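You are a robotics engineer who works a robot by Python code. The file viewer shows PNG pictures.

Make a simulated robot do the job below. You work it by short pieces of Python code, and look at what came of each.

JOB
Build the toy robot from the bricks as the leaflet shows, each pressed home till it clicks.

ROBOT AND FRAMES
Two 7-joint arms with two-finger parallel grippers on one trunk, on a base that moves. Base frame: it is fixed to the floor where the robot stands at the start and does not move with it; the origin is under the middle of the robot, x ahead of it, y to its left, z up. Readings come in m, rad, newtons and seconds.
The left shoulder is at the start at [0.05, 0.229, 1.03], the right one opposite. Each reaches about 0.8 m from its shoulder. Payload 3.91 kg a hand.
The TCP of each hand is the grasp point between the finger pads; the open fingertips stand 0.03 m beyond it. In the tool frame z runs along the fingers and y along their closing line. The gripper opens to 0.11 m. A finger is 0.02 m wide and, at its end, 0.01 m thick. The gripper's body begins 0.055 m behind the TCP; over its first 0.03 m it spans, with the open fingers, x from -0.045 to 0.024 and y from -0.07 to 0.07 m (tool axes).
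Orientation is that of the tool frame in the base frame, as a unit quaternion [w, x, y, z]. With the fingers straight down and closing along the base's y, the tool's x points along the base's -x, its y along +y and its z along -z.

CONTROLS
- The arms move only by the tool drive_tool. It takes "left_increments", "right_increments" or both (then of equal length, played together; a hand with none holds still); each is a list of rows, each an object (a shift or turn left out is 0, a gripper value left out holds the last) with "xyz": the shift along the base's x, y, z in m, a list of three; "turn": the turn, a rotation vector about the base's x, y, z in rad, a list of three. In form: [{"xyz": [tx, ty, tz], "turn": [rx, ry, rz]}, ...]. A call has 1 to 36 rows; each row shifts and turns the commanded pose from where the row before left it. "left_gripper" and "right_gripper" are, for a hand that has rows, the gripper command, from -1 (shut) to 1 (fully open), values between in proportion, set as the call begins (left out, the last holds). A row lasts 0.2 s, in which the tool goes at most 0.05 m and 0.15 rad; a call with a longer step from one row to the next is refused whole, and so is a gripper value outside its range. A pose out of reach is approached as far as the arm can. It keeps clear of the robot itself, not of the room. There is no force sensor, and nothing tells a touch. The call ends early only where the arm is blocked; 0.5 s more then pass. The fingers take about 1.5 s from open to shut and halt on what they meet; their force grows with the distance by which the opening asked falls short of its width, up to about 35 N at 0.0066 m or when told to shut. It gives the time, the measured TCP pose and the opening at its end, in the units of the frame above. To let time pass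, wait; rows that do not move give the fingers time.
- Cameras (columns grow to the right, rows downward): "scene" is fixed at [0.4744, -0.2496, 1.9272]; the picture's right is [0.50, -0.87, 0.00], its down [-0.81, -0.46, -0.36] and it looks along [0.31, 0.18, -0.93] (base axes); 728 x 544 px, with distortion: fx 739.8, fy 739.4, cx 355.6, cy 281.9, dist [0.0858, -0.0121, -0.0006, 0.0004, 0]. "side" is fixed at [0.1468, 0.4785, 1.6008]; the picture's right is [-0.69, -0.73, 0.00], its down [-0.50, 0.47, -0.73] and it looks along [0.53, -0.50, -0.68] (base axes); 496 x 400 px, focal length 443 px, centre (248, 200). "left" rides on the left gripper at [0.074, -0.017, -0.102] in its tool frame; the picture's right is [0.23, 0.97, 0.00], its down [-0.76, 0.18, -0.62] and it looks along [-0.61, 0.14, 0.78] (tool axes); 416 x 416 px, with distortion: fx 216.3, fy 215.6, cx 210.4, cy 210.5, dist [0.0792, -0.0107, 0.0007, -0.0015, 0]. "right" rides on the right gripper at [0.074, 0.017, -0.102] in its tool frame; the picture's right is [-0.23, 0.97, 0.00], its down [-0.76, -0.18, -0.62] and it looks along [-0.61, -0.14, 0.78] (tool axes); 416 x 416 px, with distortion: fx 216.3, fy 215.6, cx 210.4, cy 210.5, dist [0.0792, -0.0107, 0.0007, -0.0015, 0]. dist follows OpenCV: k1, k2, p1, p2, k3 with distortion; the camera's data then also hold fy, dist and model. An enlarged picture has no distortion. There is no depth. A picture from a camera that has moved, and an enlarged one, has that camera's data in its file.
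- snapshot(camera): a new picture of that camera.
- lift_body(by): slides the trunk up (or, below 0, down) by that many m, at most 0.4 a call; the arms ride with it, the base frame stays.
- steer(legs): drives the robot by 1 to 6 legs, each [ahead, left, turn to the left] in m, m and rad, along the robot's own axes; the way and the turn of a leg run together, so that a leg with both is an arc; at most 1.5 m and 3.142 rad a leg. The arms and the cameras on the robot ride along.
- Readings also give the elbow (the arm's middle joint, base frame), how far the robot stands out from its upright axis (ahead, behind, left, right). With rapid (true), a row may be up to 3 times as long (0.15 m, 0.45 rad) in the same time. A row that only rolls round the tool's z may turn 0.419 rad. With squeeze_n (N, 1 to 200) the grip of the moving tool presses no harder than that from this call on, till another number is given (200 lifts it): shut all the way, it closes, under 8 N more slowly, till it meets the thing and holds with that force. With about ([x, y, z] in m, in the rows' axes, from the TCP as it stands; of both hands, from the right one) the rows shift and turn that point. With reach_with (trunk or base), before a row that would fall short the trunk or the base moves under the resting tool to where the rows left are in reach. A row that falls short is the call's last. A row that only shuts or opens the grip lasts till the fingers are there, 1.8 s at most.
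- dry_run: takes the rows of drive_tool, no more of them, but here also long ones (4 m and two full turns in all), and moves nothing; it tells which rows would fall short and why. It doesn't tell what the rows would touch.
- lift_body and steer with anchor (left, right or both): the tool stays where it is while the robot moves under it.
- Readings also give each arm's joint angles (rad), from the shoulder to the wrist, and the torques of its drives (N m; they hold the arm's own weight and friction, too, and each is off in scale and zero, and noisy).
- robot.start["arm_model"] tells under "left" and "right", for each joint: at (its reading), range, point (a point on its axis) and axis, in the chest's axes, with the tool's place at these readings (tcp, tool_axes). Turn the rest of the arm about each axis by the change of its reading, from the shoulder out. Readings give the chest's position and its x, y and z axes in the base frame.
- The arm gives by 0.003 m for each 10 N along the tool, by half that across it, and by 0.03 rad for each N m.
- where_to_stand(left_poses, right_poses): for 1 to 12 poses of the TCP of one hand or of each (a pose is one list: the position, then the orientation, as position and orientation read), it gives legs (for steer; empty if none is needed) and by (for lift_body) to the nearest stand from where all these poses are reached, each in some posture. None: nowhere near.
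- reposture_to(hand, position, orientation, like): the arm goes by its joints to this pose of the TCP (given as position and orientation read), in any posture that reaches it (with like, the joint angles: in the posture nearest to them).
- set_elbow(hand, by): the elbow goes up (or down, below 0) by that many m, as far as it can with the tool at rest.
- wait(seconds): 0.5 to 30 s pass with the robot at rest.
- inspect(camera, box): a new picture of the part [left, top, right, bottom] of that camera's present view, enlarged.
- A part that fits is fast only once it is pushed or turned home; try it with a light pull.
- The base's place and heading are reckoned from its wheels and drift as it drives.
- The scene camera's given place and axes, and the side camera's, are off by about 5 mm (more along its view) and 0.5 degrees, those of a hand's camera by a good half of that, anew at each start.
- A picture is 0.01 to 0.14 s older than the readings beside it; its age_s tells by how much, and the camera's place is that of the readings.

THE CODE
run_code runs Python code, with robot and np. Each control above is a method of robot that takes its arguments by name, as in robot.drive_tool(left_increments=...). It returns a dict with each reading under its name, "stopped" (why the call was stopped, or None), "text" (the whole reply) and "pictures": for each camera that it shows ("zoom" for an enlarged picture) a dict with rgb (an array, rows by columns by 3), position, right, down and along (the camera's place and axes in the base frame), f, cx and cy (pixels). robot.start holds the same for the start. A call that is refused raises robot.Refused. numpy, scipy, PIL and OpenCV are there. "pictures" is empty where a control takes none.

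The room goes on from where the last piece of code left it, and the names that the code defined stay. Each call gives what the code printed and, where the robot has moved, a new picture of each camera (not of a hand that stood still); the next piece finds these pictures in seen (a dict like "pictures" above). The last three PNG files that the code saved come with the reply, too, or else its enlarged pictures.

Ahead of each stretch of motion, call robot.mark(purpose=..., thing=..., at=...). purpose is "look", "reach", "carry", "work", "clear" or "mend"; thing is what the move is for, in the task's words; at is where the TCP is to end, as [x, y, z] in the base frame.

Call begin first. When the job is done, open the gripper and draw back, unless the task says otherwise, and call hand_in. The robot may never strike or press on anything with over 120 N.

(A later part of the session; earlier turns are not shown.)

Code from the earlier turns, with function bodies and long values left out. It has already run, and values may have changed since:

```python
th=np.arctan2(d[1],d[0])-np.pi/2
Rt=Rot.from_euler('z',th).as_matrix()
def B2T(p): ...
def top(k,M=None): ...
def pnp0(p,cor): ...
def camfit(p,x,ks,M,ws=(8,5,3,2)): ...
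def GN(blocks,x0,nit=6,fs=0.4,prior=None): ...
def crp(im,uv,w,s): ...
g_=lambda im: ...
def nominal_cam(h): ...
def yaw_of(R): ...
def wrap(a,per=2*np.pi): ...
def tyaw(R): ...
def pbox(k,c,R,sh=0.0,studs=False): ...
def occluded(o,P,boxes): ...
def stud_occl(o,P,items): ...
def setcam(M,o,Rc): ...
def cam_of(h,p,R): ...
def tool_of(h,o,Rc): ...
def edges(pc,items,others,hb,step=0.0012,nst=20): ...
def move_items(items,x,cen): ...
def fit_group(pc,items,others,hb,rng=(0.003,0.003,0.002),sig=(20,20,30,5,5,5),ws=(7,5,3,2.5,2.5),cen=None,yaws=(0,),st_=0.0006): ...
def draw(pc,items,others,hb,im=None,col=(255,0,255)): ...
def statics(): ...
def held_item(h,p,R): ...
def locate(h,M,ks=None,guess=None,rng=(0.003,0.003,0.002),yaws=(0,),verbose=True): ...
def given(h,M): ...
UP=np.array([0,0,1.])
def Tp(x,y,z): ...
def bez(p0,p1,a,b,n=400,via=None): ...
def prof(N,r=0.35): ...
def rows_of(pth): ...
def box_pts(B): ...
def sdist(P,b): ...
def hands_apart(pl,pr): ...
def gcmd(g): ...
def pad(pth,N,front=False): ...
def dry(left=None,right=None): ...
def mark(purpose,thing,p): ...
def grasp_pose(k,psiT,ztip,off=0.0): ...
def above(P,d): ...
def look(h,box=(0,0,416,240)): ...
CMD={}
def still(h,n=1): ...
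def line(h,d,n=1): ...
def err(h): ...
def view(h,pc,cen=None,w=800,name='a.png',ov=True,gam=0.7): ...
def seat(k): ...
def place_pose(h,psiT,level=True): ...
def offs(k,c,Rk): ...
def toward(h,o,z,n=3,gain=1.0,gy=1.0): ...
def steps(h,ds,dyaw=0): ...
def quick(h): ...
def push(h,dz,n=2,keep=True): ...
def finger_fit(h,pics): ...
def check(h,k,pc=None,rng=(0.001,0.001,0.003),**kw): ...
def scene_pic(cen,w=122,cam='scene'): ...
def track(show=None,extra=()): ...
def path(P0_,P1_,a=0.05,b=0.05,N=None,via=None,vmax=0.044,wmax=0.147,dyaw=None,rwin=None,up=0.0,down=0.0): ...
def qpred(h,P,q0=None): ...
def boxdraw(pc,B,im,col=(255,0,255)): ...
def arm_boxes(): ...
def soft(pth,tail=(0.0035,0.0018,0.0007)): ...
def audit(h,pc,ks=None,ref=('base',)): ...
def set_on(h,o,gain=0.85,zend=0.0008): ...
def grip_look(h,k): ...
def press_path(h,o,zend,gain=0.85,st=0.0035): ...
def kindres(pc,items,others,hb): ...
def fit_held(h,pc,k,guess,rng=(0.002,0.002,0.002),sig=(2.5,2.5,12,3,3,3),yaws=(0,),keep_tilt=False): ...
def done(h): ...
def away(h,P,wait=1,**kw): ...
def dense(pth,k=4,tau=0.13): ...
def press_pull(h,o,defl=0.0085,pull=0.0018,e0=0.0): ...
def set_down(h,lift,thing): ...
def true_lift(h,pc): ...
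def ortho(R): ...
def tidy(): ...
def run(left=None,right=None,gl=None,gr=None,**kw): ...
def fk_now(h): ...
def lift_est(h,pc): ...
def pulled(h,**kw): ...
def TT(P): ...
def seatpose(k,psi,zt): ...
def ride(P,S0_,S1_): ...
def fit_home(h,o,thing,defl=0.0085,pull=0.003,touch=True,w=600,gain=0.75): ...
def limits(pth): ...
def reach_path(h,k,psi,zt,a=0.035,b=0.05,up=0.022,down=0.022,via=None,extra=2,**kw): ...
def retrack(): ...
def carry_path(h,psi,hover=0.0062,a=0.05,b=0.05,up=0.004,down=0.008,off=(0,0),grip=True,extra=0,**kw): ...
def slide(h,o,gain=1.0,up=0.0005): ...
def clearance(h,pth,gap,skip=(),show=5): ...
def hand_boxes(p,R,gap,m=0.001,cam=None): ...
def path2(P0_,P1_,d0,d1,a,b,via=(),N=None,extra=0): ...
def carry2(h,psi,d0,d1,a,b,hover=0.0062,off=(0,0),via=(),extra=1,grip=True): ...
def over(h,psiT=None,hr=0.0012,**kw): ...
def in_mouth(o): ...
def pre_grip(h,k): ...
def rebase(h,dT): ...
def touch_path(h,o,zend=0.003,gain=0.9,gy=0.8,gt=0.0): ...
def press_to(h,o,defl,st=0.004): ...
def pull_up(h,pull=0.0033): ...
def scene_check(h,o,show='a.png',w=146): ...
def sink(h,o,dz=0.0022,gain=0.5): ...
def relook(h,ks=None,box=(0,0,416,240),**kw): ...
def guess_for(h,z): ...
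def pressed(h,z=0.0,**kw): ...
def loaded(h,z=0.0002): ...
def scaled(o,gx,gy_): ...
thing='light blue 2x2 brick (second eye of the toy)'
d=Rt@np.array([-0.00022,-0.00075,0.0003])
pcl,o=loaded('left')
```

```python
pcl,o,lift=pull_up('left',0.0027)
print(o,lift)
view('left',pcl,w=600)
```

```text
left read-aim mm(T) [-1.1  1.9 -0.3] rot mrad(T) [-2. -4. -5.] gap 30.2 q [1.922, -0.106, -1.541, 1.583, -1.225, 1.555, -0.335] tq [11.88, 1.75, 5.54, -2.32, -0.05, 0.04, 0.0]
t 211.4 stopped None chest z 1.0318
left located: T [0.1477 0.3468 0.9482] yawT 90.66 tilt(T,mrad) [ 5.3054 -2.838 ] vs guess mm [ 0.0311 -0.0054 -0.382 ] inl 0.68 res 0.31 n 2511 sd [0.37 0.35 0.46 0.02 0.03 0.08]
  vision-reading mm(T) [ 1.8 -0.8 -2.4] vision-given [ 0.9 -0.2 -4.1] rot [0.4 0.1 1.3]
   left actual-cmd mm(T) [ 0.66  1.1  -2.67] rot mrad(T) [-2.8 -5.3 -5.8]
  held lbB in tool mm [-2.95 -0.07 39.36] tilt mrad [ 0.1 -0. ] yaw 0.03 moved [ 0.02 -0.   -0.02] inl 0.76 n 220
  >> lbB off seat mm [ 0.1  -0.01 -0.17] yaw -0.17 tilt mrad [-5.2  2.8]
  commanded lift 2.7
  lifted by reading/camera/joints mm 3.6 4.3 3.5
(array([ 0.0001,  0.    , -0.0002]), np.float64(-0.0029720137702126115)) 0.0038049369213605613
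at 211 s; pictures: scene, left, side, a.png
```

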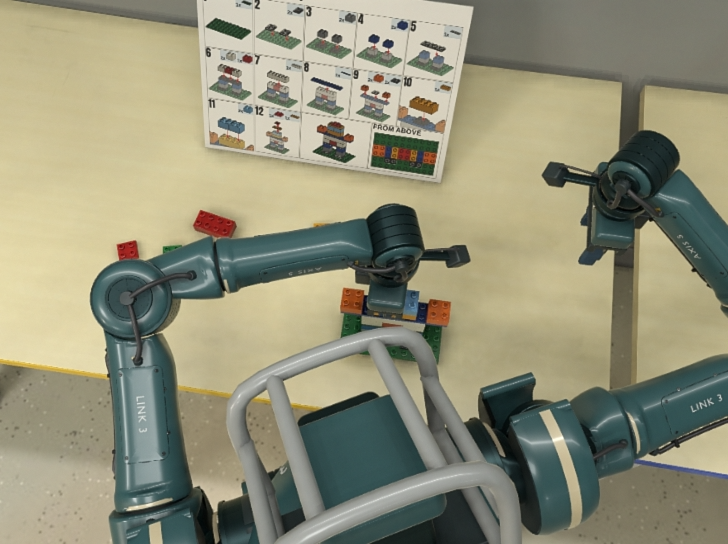

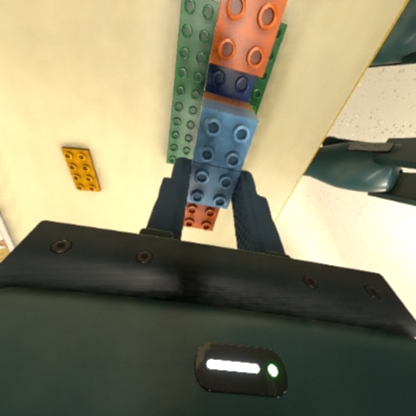

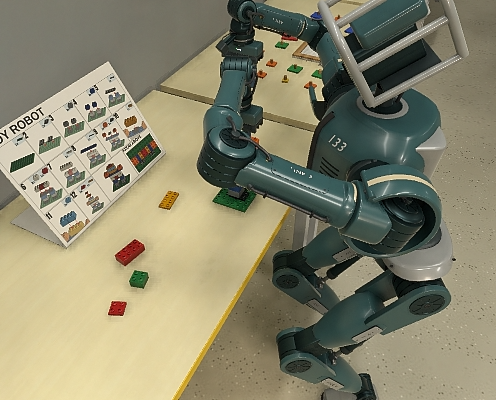

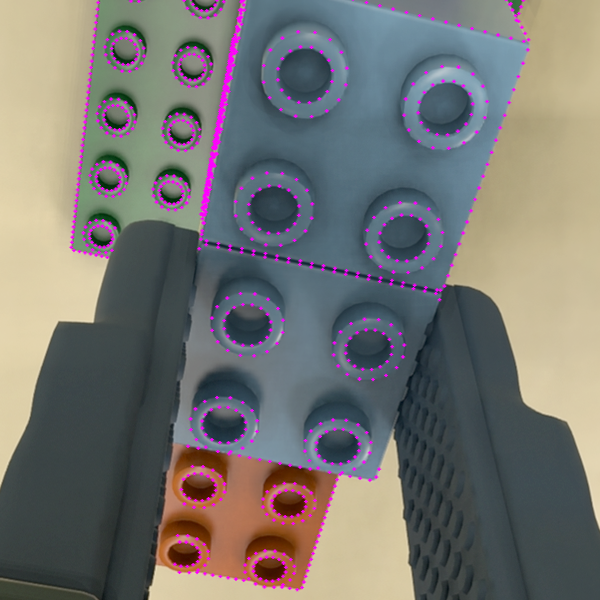

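```python
set_down('left',0.0033,thing); done('left'); track()
gp=grasp_pose('yP',99,0.0019)
print(B2T(gp[0]),np.degrees(tyaw(gp[1])-th)); qpred('left',gp)
pl=[CMD['left']]+soft(path2(CMD['left'],gp,UP*0.026,UP*0.022,0.03,0.08,extra=1),(0.0035,0.0015,0.0006))
limits(pl); cl=clearance('left',pl,0.05,show=8); dry(pl,None)
for a in pl: print((B2T(a[0])*1e3).round(0), round(np.degrees(tyaw(a[1])-th)))
```

```text
left read-aim mm(T) [-1.2  1.9  0.6] rot mrad(T) [-2. -4. -5.] gap 30.2 q [1.916, -0.106, -1.546, 1.588, -1.23, 1.548, -0.333] tq [11.18, 2.12, 5.62, -1.83, -0.06, -0.08, 0.01]
t 211.9 stopped None chest z 1.032
model moved mm(T) [0.26 0.17] deg -0.05 inl 0.78 n 539 sd [1.37 0.08 0.08]
[0.3036 0.4578 0.8129] 98.96239077012049
left q [ 1.61 -0.18 -1.77  0.91 -1.41  1.43 -0.81] miss 0.0000
left clear mm: lbB 2@6, lbA 8@0, yP 9@12, yB 9@0, orA 21@6, k22 25@0, b210 31@0, w26 37@0 | rows 15
every row is in reach
[147. 346. 947.] 91
[147. 346. 947.] 91
[147. 346. 951.] 91
[147. 346. 965.] 91
[159. 355. 979.] 91
[187. 374. 969.] 92
[214. 394. 953.] 94
[240. 412. 934.] 95
[264. 429. 912.] 96
[285. 445. 886.] 97
[300. 455. 857.] 99
[304. 458. 831.] 99
[304. 458. 819.] 99
[304. 458. 815.] 99
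[304. 458. 814.] 99
[304. 458. 813.] 99
at 212 s; pictures: scene, left, side, 2617_zoom.png
```

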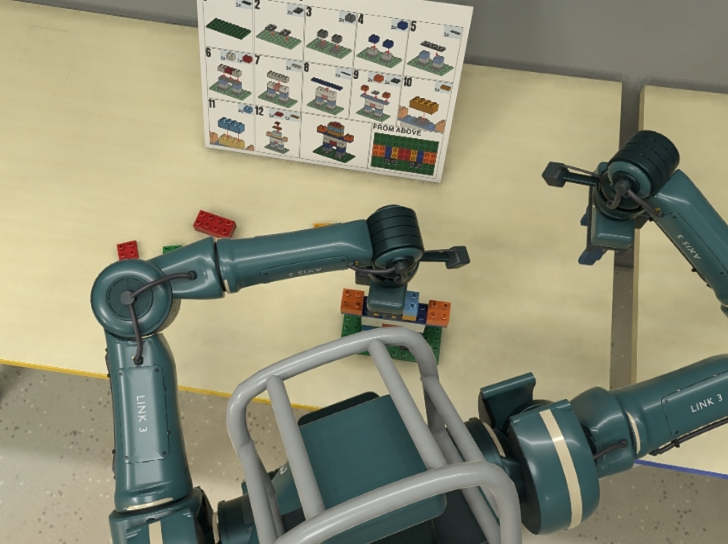

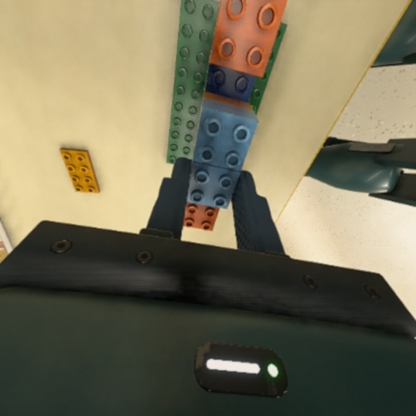

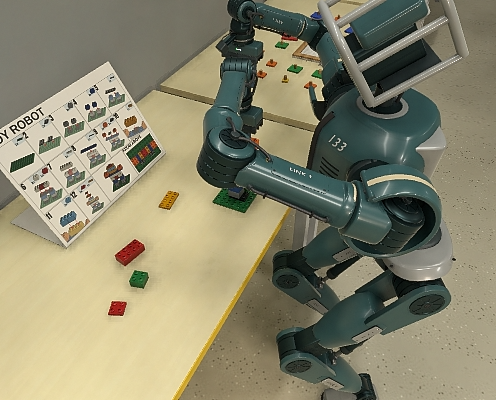

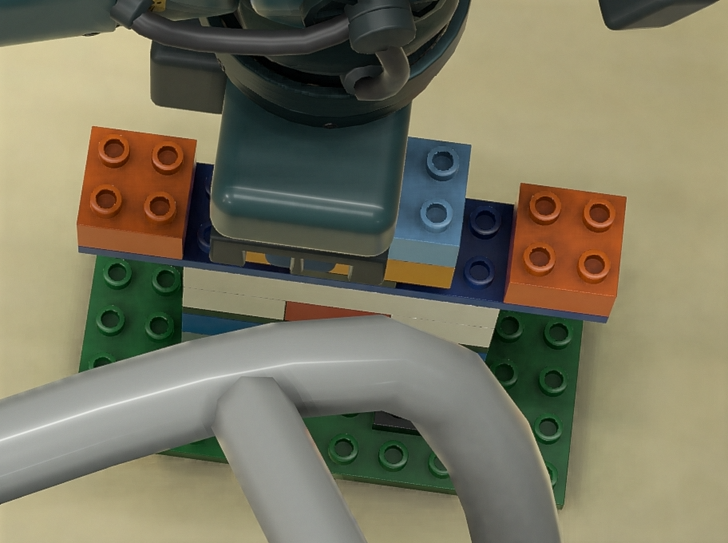

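```python
pl=[CMD['left']]+soft(path2(CMD['left'],gp,UP*0.03,UP*0.022,0.06,0.11,extra=1),(0.0035,0.0015,0.0006))
limits(pl); cl=clearance('left',pl,0.05,show=8); c2=clearance('left',pl[5:],0.05,show=4); dry(pl,None)
for a in pl: print((B2T(a[0])*1e3).round(0), round(np.degrees(tyaw(a[1])-th)))
assert cl['lbB']>0.0065 and cl['orA']>0.015
mark('reach','yellow 2x4 plate',gp[0])
run(left=pl,gl=0.05)
track()
pcl=pre_grip('left','yP')
```

```text
left clear mm: lbB 8@0, lbA 8@0, yP 9@13, yB 9@0, k22 25@0, orA 30@0, b210 31@0, w26 37@0 | rows 16
left clear mm: yP 9@8, lbB 23@1, lbA 39@0, yB 40@2 | rows 11
every row is in reach
[147. 346. 947.] 91
[147. 346. 947.] 91
[147. 346. 950.] 91
[147. 346. 964.] 91
[149. 347. 988.] 91
[175. 365. 995.] 92
[204. 386. 984.] 93
[230. 405. 966.] 94
[255. 423. 943.] 95
[276. 438. 917.] 97
[293. 450. 885.] 98
[302. 457. 854.] 99
[304. 458. 829.] 99
[304. 458. 819.] 99
[304. 458. 815.] 99
[304. 458. 814.] 99
[304. 458. 813.] 99
left read-aim mm(T) [-1.2  0.1  0.2] rot mrad(T) [ 1. -7. -3.] gap 50.5 q [1.604, -0.166, -1.751, 0.932, -1.44, 1.436, -0.798] tq [14.76, -0.45, 4.06, -1.52, -0.08, -0.03, -0.04]
t 215.7 stopped None chest z 1.0319
model moved mm(T) [0.01 0.06] deg 0.07 inl 0.81 n 1465 sd [1.12 0.05 0.05]
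  held yP in tool mm [-0.35  1.17 32.56] tilt mrad [-1.3 -0.5] yaw -0.18 moved [-0.35  1.17  0.66] inl 0.76 n 502
at 216 s; pictures: scene, left, side, a.png
```

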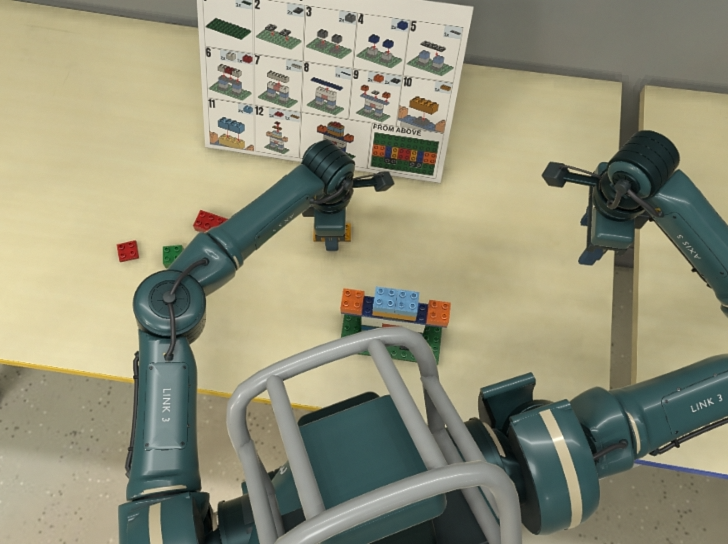

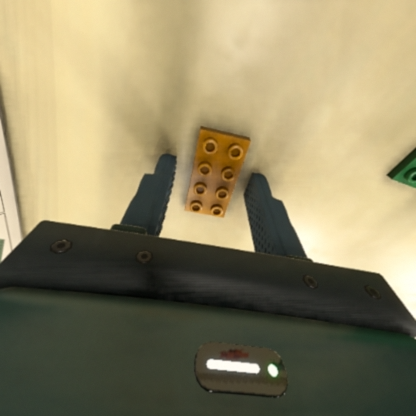

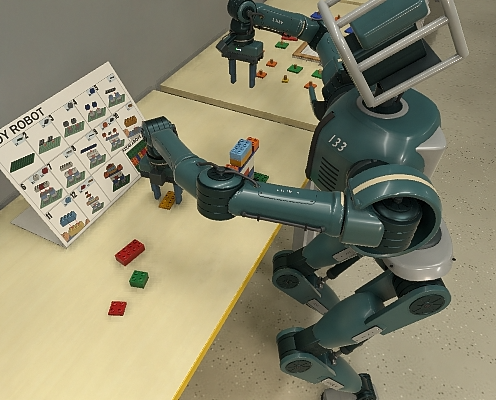

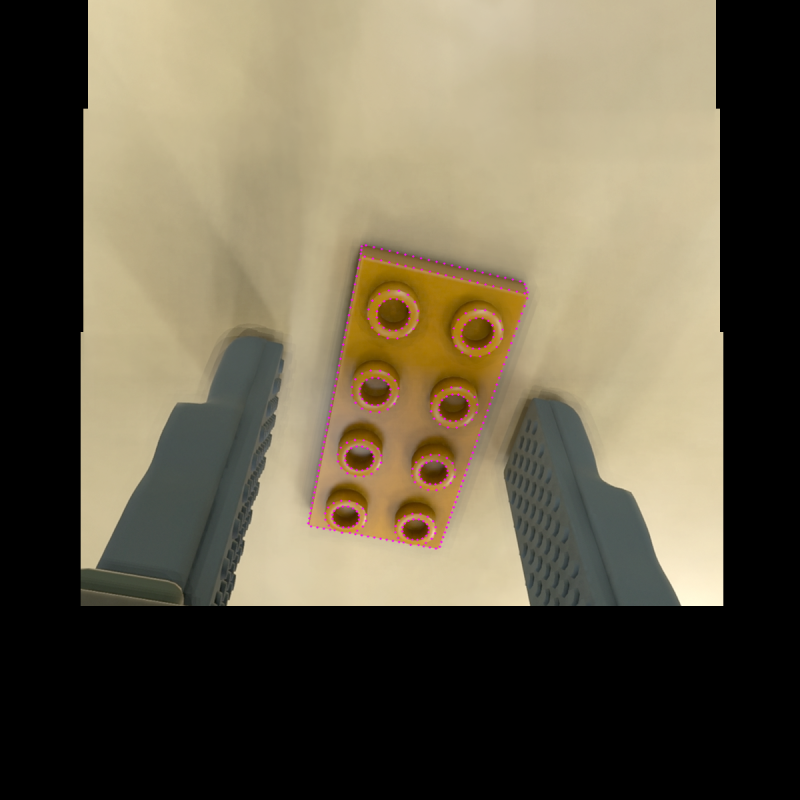

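```python
c0=CMD['left']; k,ct,Rk=HELD['left']; HELD['left']=(k,ct-np.array([0,0,0.0006]),Rk)
CMD['left']=(c0[0]-UP*0.0006,c0[1])
pl=carry2('left',90,(0,0,0.025),(0,0,0.017),0.11,0.045,hover=0.0064,off=(-0.0004,-0.0008),extra=1)
CMD['left']=c0; pl[0]=c0
limits(pl); cl=clearance('left',pl,0.032,skip=('yP',),show=7); c2=clearance('left',pl[:-6],0.032,skip=('yP',),show=4); dry(pl,None)
for a in pl: print((B2T(a[0])*1e3).round(1), round(np.degrees(tyaw(a[1])-th)))
print((B2T(place_pose('left',90)[0])*1e3).round(1))
```

```text
left clear mm: lbB 2@19, lbA 3@19, yB 22@19, orB 32@19, orA 33@19, k22 41@19, b210 47@19 | rows 17
left clear mm: lbB 24@11, lbA 29@14, yB 41@11, orA 45@10 | rows 11
every row is in reach
[303.6 457.8 812.9] 99
[303.6 457.8 812.3] 99
[303.6 457.8 812.3] 99
[303.6 457.8 812.3] 99
[303.6 457.8 815.9] 99
[303.6 457.8 831.2] 99
[301.5 456.1 859.3] 99
[290.3 447.1 893.4] 98
[271.3 431.8 924.3] 96
[248.  413.1 950. ] 95
[222.1 392.3 971.2] 94
[194.2 369.8 987.5] 93
[166.1 347.3 996.1] 91
[148.  332.8 985.4] 91
[147.9 332.7 972.6] 91
[147.9 332.7 969.1] 91
[147.9 332.7 967.3] 91
[147.9 332.7 966.6] 91
[148.3 333.5 960.2]
at 216 s; pictures: scene, side
```

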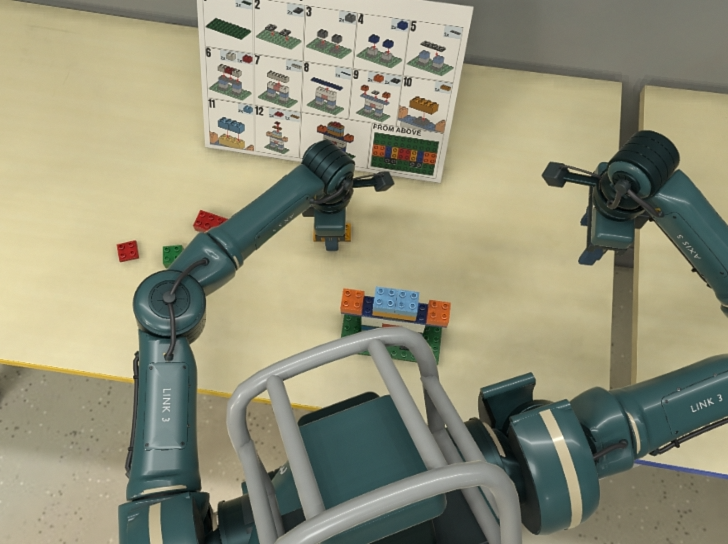

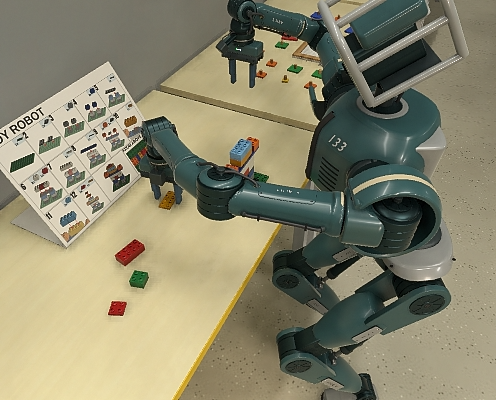

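```python
thing='yellow 2x4 plate (top of the head)'
mark('carry',thing,pl[-1][0])
run(left=pl,gl=0)
pcl,o=over('left',hr=0.002)
view('left',pcl,w=900)
```

```text
left read-aim mm(T) [-0.7  1.4  0.7] rot mrad(T) [  2. -10.  -2.] gap 30.7 q [1.944, -0.148, -1.511, 1.534, -1.21, 1.583, -0.33] tq [10.39, 2.12, 5.22, -2.0, -0.05, -0.03, -0.02]
t 219.8 stopped None chest z 1.0335
left located: T [0.1488 0.3333 0.9676] yawT 90.78 tilt(T,mrad) [8.5532 0.4277] vs guess mm [0.8706 0.642  1.0813] inl 0.71 res 0.32 n 2220 sd [0.43 0.45 0.55 0.03 0.03 0.12]
  vision-reading mm(T) [ 1.6 -0.7  0.3] vision-given [ 1.1  0.  -0.7] rot [ 0.3 -0.9 -0.4]
   left actual-cmd mm(T) [0.87 0.64 1.08] rot mrad(T) [ 0.4 -8.6 -0.8]
  held yP in tool mm [-0.42 -0.09 32.47] tilt mrad [-0.6 -0.3] yaw 0.07 moved [-0.07 -0.09  0.51] inl 0.81 n 443
  >> yP off seat mm [ 0.84 -0.08  6.97] yaw -0.12 tilt mrad [-8.2  0.3]
at 220 s; pictures: scene, left, side, a.png
```

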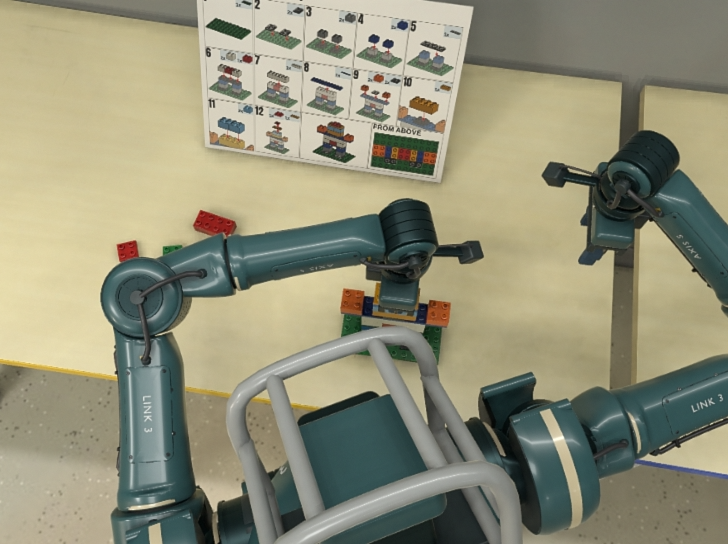

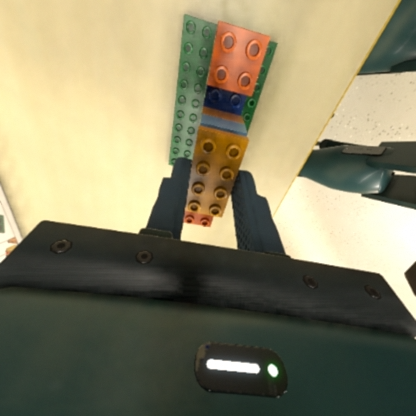

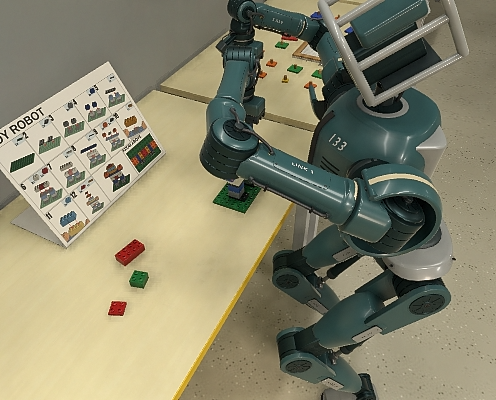

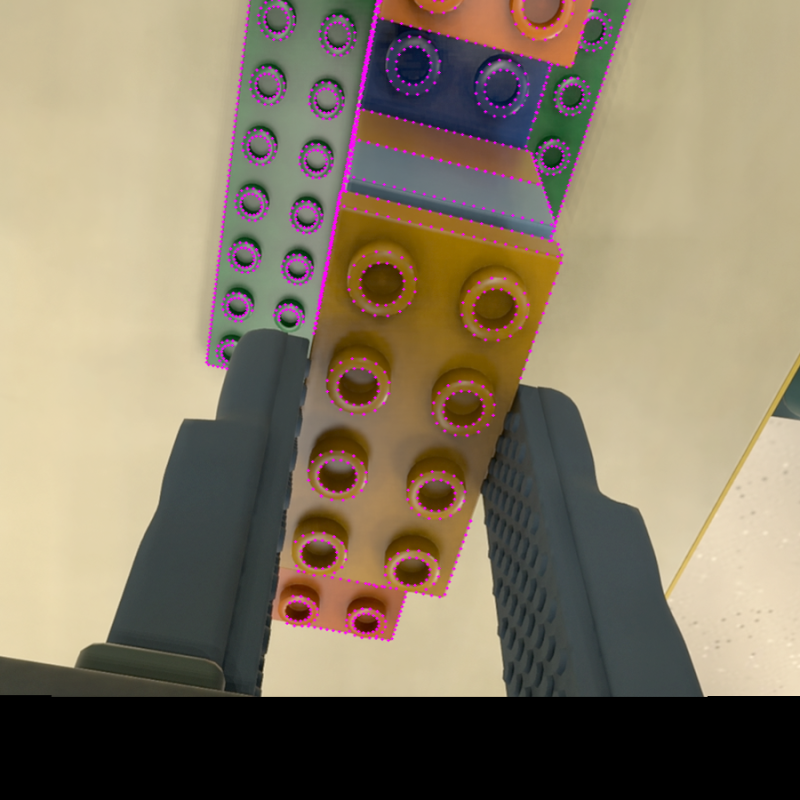

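```python
mark('work',thing,place_pose('left',90)[0])
run(left=touch_path('left',scaled(o,0.85,0.0),zend=0.0039,gain=1.0,gy=0.7))
pcl,o=pressed('left',0.0039)
print(o,in_mouth(o))
view('left',pcl,w=800)
```

```text
left read-aim mm(T) [-1.1  1.9 -0.1] rot mrad(T) [ -0. -10.  -4.] gap 30.7 q [1.939, -0.145, -1.517, 1.545, -1.215, 1.576, -0.325] tq [10.35, 2.4, 4.88, -1.63, -0.09, 0.13, 0.03]
t 220.7 stopped None chest z 1.0335
left located: T [0.148  0.3336 0.9643] yawT 90.88 tilt(T,mrad) [ 9.0103 -0.4124] vs guess mm [-0.0629  0.2274 -0.2617] inl 0.70 res 0.34 n 2328 sd [0.41 0.42 0.53 0.03 0.03 0.11]
  vision-reading mm(T) [ 1.9 -1.   0.9] vision-given [ 1.9 -0.3 -0.4] rot [ 0.7  0.1 -1. ]
   left actual-cmd mm(T) [0.81 0.87 0.82] rot mrad(T) [-0.4 -9.  -0.4]
  held yP in tool mm [-0.42 -0.09 32.48] tilt mrad [-0.4  0. ] yaw 0.08 moved [0.   0.   0.01] inl 0.82 n 443
  >> yP off seat mm [0.08 0.12 3.63] yaw -0.02 tilt mrad [-9.   0.9]
(array([0.    , 0.0001, 0.0036]), np.float64(-0.00036597855417142)) True
at 221 s; pictures: scene, left, side, a.png
```

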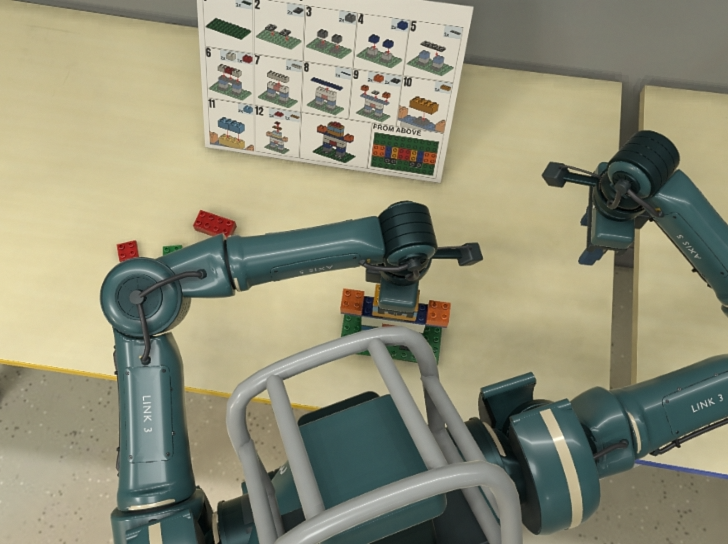

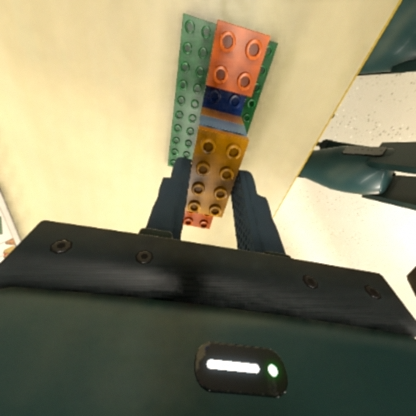

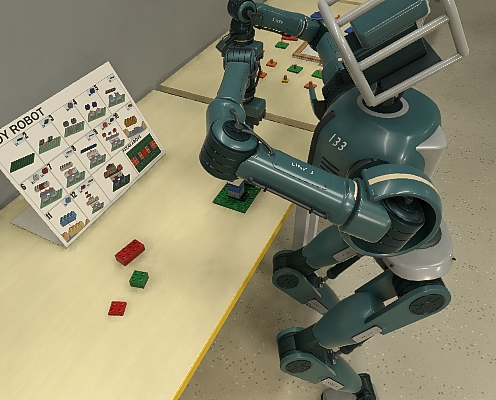

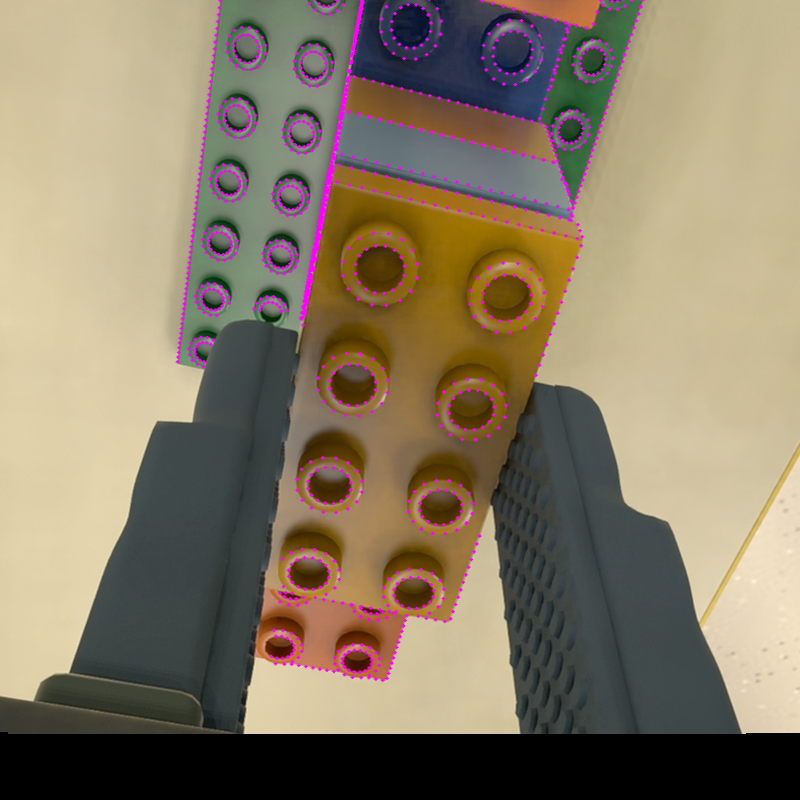

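```python
press_to('left',o,0.0122,st=0.004)
pcl,o=loaded('left')
view('left',pcl,w=800)
```

```text
left read-aim mm(T) [-1.4  0.5 10. ] rot mrad(T) [ -3. -17.  -2.] gap 30.8 q [1.93, -0.145, -1.524, 1.552, -1.227, 1.564, -0.321] tq [3.47, -0.22, -2.26, 0.26, -0.19, -0.44, 0.03]
t 221.8 stopped None chest z 1.0343
left located: T [0.1478 0.3336 0.9601] yawT 90.93 tilt(T,mrad) [16.4412 -3.3953] vs guess mm [-0.2226  0.0059 -0.7896] inl 0.79 res 0.31 n 2311 sd [0.4  0.4  0.48 0.02 0.03 0.11]
  vision-reading mm(T) [2.  0.3 1.6] vision-given [ 1.1 -0.3 -0.7] rot [ 2.5  0.4 -3.8]
   left actual-cmd mm(T) [ 0.59  0.88 11.61] rot mrad(T) [ -3.4 -16.4   0.4]
  held yP in tool mm [-0.51 -0.07 32.14] tilt mrad [ 2.3 -5.7] yaw 0.11 moved [-0.09  0.02 -0.34] inl 0.83 n 444
  >> yP off seat mm [ 0.07  0.13 -0.25] yaw -0.01 tilt mrad [-10.7   1.3]
at 222 s; pictures: scene, left, side, a.png
```

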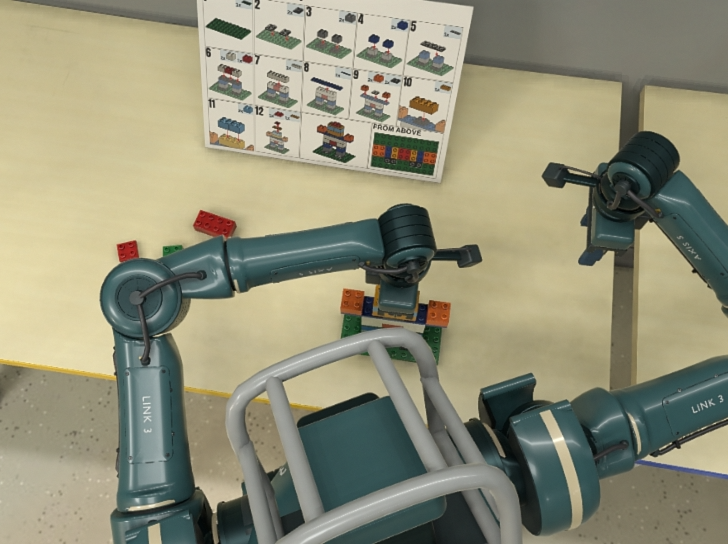

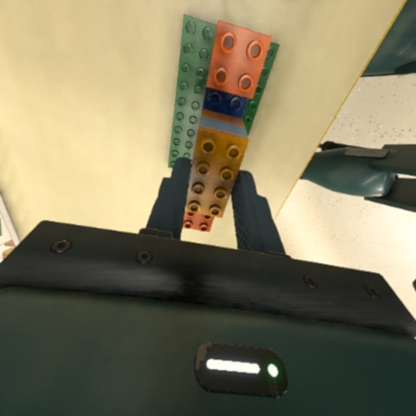

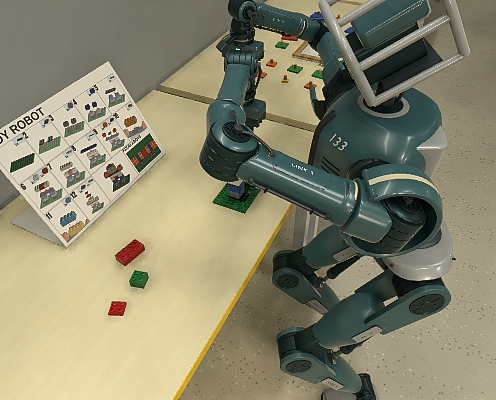

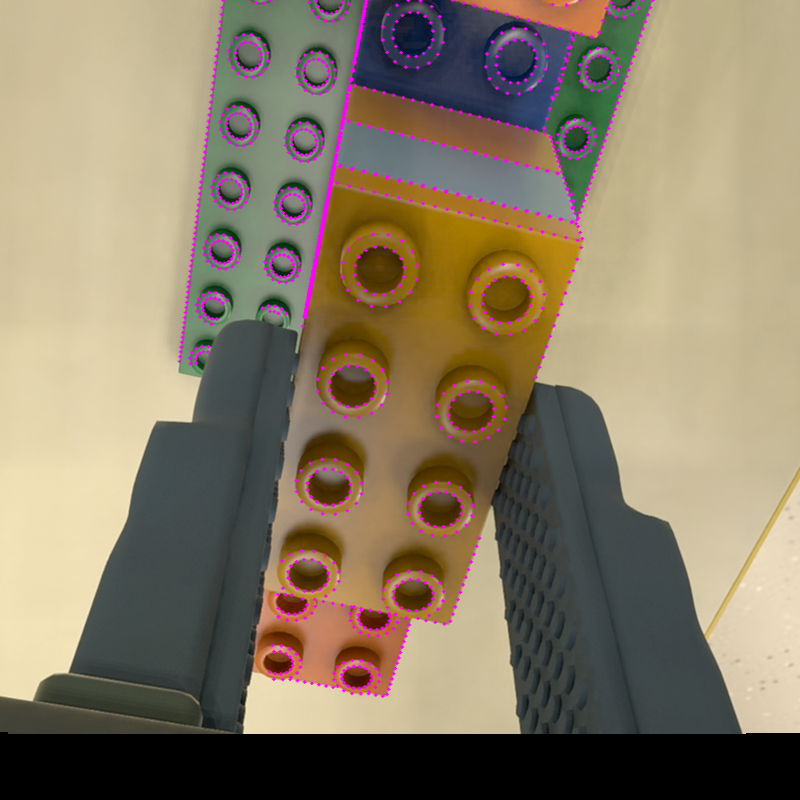

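```python
pcl,o,lift=pull_up('left',0.0024)
print(o,lift)
view('left',pcl,w=700)
```

```text
left read-aim mm(T) [-0.5 -0.1 -1.6] rot mrad(T) [ 0. -7. -4.] gap 30.7 q [1.936, -0.15, -1.518, 1.545, -1.218, 1.574, -0.321] tq [11.88, 3.14, 5.72, -2.49, -0.06, -0.01, 0.03]
t 222.9 stopped None chest z 1.0348
left located: T [0.1479 0.3334 0.96  ] yawT 90.90 tilt(T,mrad) [14.5727 -1.6338] vs guess mm [ 0.1474 -0.1517 -0.5214] inl 0.76 res 0.37 n 2304 sd [0.4  0.4  0.5  0.02 0.03 0.1 ]
  vision-reading mm(T) [ 1.3  0.8 -0.9] vision-given [ 2.   0.7 -2. ] rot [ 7.4  3.8 -2.8]
   left actual-cmd mm(T) [ 0.73  0.72 -2.47] rot mrad(T) [ -1.6 -14.6  -0.1]
  held yP in tool mm [-0.55 -0.05 32.01] tilt mrad [ 3.5 -7.2] yaw 0.11 moved [-0.04  0.02 -0.13] inl 0.81 n 444
  >> yP off seat mm [ 0.13  0.07 -0.19] yaw -0.03 tilt mrad [-7.4 -1.6]
  commanded lift 2.5
  lifted by reading/camera/joints mm 2.1 2.2 3.7
(array([ 0.0001,  0.0001, -0.0002]), np.float64(-0.0006015907457519454)) 0.0026741179857374306
at 223 s; pictures: scene, side, a.png
```

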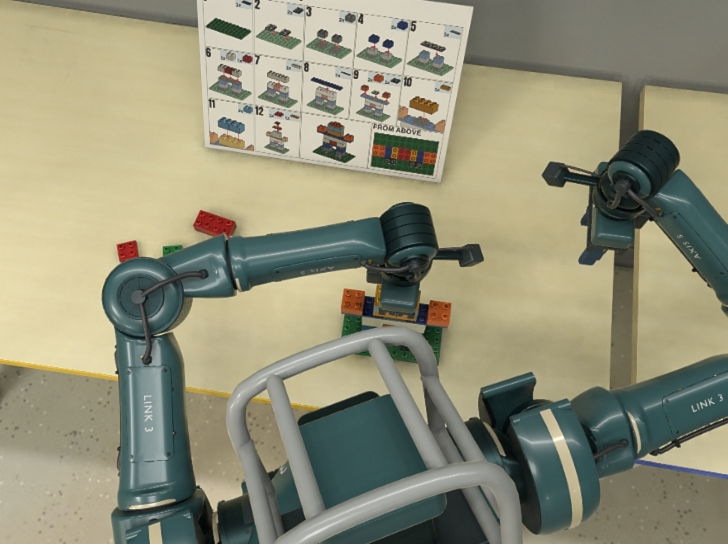

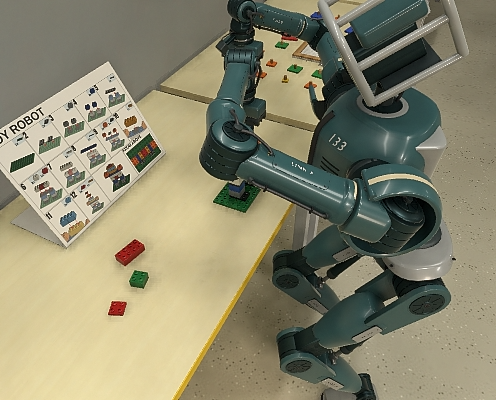

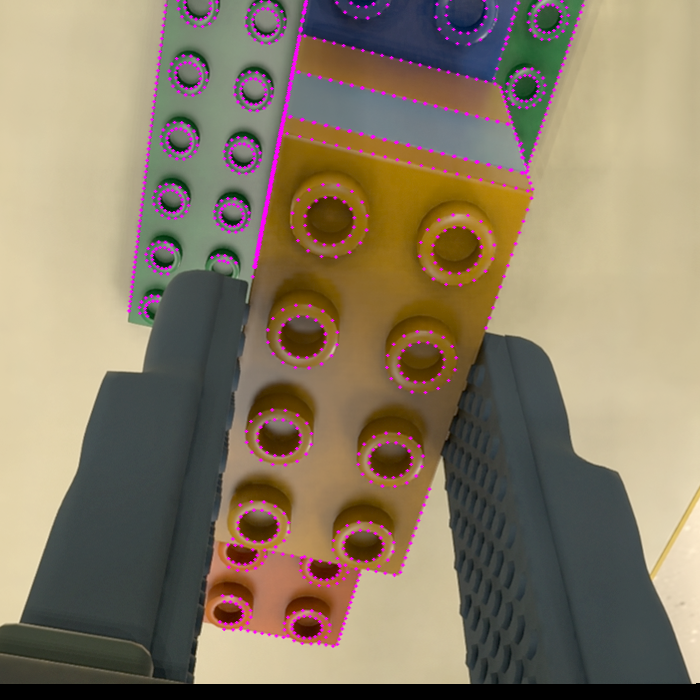

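```python
set_down('left',0.0025,thing); done('left'); track()
gp=grasp_pose('redP',113,0.0017)
print(B2T(gp[0]),np.degrees(tyaw(gp[1])-th)); qpred('left',gp)
pl=[CMD['left']]+soft(path2(CMD['left'],gp,UP*0.016,UP*0.022,0.025,0.10,extra=1),(0.0035,0.0015,0.0006))
limits(pl); cl=clearance('left',pl,0.05,show=10); c2=clearance('left',pl[5:],0.05,show=8); dry(pl,None)
for a in pl: print((B2T(a[0])*1e3).round(0), round(np.degrees(tyaw(a[1])-th)))
```

```text
left read-aim mm(T) [-1.2  1.6 -1.5] rot mrad(T) [  1. -12.  -2.] gap 30.7 q [1.932, -0.148, -1.522, 1.55, -1.225, 1.567, -0.319] tq [10.73, 2.67, 4.98, -2.06, -0.02, -0.11, 0.02]
t 223.5 stopped None chest z 1.0351
model moved mm(T) [-0.05 -0.77] deg -0.21 inl 0.71 n 550 sd [1.6  0.09 0.08]
[0.2163 0.7886 0.8127] 113.1203762848958
left q [ 1.62  0.57 -1.78  1.16 -1.46  1.42 -1.07] miss 0.0000
left clear mm: lbB 8@0, yP 8@0, lbA 8@0, redP 9@19, yB 19@0, k22 37@0, orA 39@7, green22 42@16, b210 43@0, orB 45@0 | rows 22
left clear mm: redP 9@14, yP 12@0, lbB 19@0, lbA 33@0, yB 38@0, orA 39@2, green22 42@12, b210 58@2 | rows 17
every row is in reach
[147. 333. 960.] 91
[147. 333. 960.] 91
[147. 333. 962.] 91
[147. 333. 970.] 91
[149. 343. 980.] 91
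[153. 368. 981.] 92
[158. 402. 979.] 94
[164. 440. 974.] 96
[170. 480. 968.] 98
[176. 521. 961.] 100
[182. 561. 952.] 101
[188. 601. 942.] 103
[194. 640. 931.] 105
[200. 679. 918.] 107
[205. 717. 903.] 109
[211. 751. 884.] 111
[214. 776. 863.] 112
[216. 788. 840.] 113
[216. 789. 823.] 113
[216. 789. 818.] 113
[216. 789. 815.] 113
[216. 789. 813.] 113
[216. 789. 813.] 113
at 224 s; pictures: scene, side, 2740_zoom.png
```

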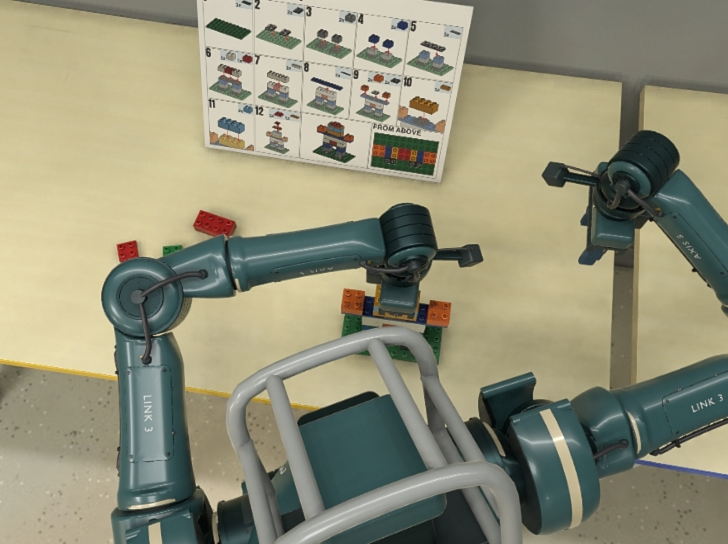

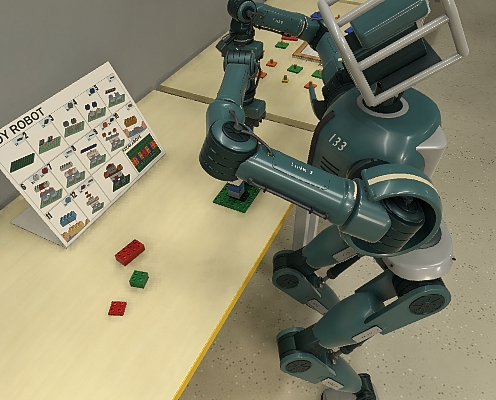

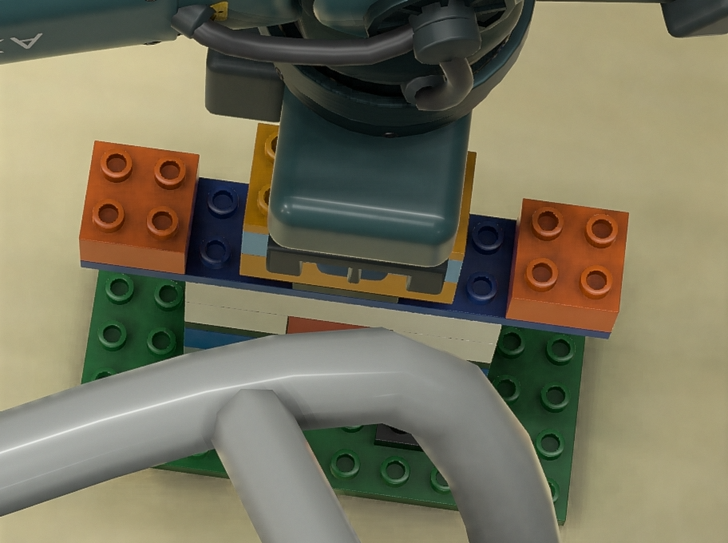

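```python
mark('reach','red 2x2 plate',gp[0])
run(left=pl,gl=0.05)
track()
pcl=pre_grip('left','redP')
```

```text
left read-aim mm(T) [-1.1  0.9  1.4] rot mrad(T) [ 2. -7. -3.] gap 49.9 q [1.607, 0.588, -1.735, 1.169, -1.489, 1.443, -1.066] tq [14.75, -0.95, 4.75, -0.96, -0.09, -0.12, 0.0]
t 228.5 stopped None chest z 1.0302
model moved mm(T) [0.19 0.02] deg 0.24 inl 0.76 n 1446 sd [1.35 0.06 0.05]
  held redP in tool mm [-0.19  1.16 33.07] tilt mrad [-0.8 -0.2] yaw -0.25 moved [-0.19  1.16  1.37] inl 0.77 n 294
at 229 s; pictures: scene, left, side, a.png
```

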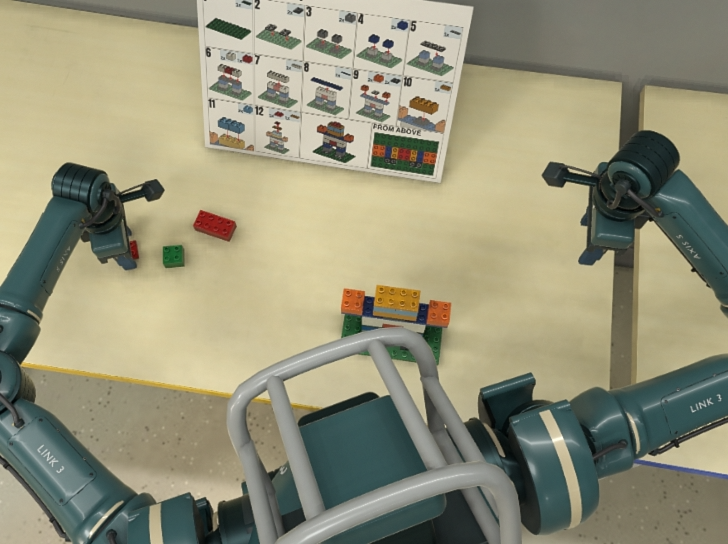

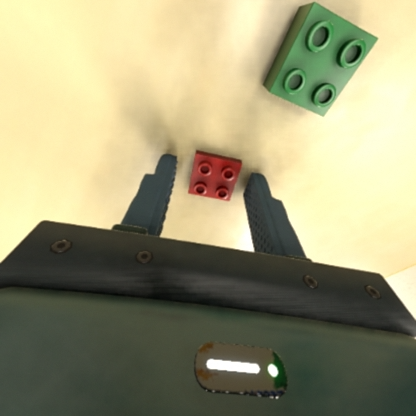

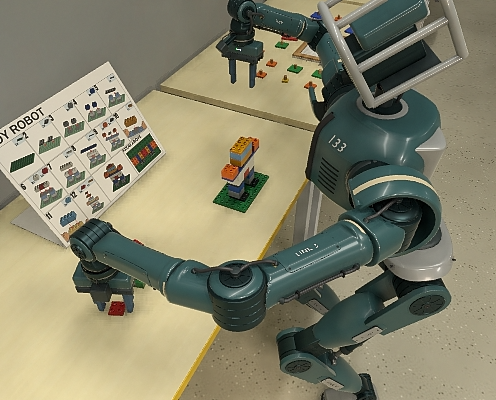

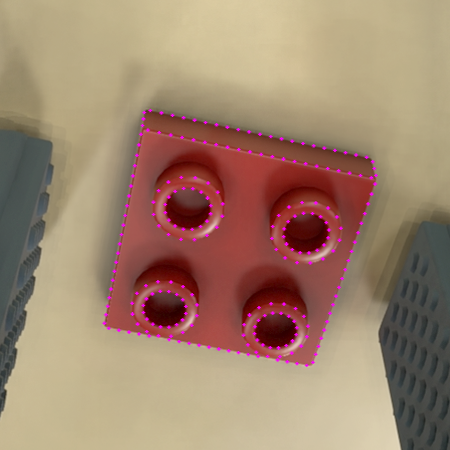

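```python
mark('reach','red 2x2 plate',CMD['left'][0]-UP*0.0012)
run(left=line('left',-UP*0.0012,1),gl=0.04)
rebase('left',(0,0,0.0012)) if False else None
pcl=pre_grip('left','redP')
```

```text
left read-aim mm(T) [ 0.3  0.4 -0.7] rot mrad(T) [ 2. -7. -3.] gap 39.9 q [1.604, 0.586, -1.735, 1.169, -1.491, 1.44, -1.066] tq [15.29, -0.83, 5.26, -0.46, -0.06, -0.01, -0.06]
t 229.2 stopped None chest z 1.0302
  held redP in tool mm [-0.24  1.05 30.67] tilt mrad [-0.5 -0.3] yaw -0.33 moved [-0.24  1.05  0.17] inl 0.79 n 294
at 229 s; pictures: scene, left, side, a.png
```

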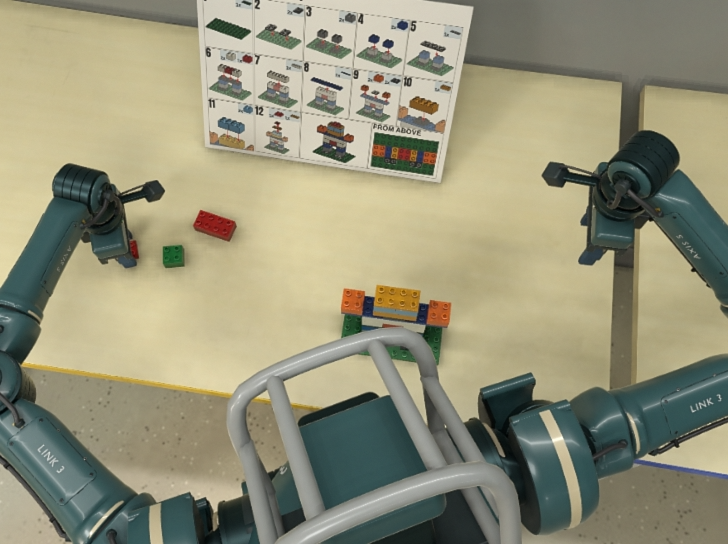

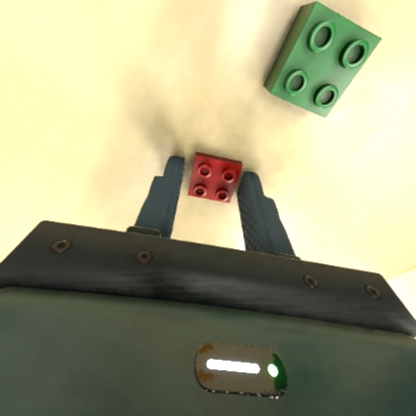

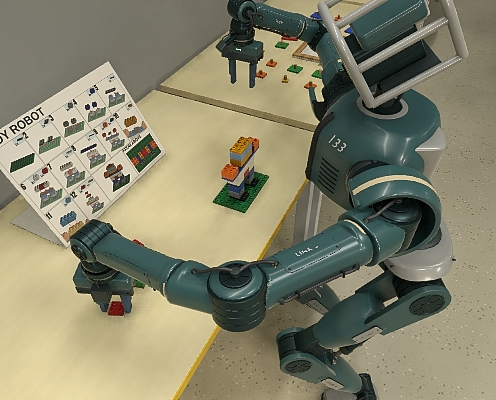

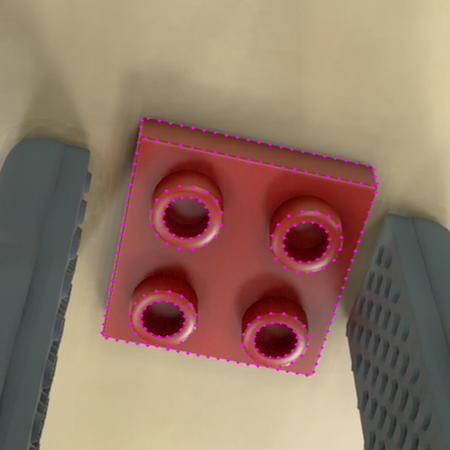

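```python
mark('reach','red 2x2 plate',CMD['left'][0]+UP*0.0007)
run(left=line('left',UP*0.0007,1),gl=0.036)
pcl=pre_grip('left','redP')
pl=carry2('left',90,(0,0,0.022),(0,0,0.016),0.10,0.05,hover=0.0062,off=(-0.0007,-0.0008),extra=1)
cl=clearance('left',pl,0.032,skip=('redP',),show=8); c2=clearance('left',pl[:-7],0.032,skip=('redP',),show=5); dry(pl,None)
for a in pl: print((B2T(a[0])*1e3).round(1), round(np.degrees(tyaw(a[1])-th)))
print((B2T(place_pose('left',90)[0])*1e3).round(1))
```

```text
left read-aim mm(T) [-1.3  0.3  0.2] rot mrad(T) [ 2. -7. -3.] gap 35.9 q [1.606, 0.586, -1.735, 1.169, -1.489, 1.442, -1.066] tq [15.37, -0.48, 4.92, -0.88, -0.04, -0.03, -0.1]
t 230.0 stopped None chest z 1.0302
  held redP in tool mm [-0.39  1.16 31.83] tilt mrad [-0.7 -0.5] yaw -0.30 moved [-0.39  1.16  0.63] inl 0.78 n 294
left clear mm: yP 2@27, lbA 9@27, lbB 9@27, yB 28@27, green22 40@7, orB 47@27, k22 47@27, orA 48@27 | rows 25
left clear mm: yP 32@21, lbB 38@21, green22 40@7, lbA 55@21, yB 57@20 | rows 18
every row is in reach
[216.3 788.6 812.2] 113
[216.3 788.6 812.2] 113
[216.3 788.6 812.2] 113
[216.3 788.6 812.2] 113
[216.3 788.6 813.9] 113
[216.3 788.6 821.7] 113
[216.3 788.4 837.3] 113
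[215.  779.6 859.2] 113
[211.7 757.9 881.4] 111
[207.2 727.6 901.7] 109
[201.9 692.6 919.9] 108
[196.4 656.  935.6] 106
[190.8 618.7 949.4] 104
[185.1 580.8 961.6] 102
[179.4 542.5 972.5] 100
[173.6 503.9 982.2] 99
[167.7 464.9 990.4] 97
[161.9 426.2 996.9] 95
[ 156.5  390.  1000.8] 93
[ 151.9  359.2 1001.2] 92
[148.5 336.4 995.8] 91
[147.8 331.9 982. ] 91
[147.8 331.9 978.6] 91
[147.8 331.9 975.1] 91
[147.8 331.9 973.3] 91
[147.8 331.9 972.6] 91
[148.5 332.7 966.4]
at 230 s; pictures: scene, left, side, a.png
```

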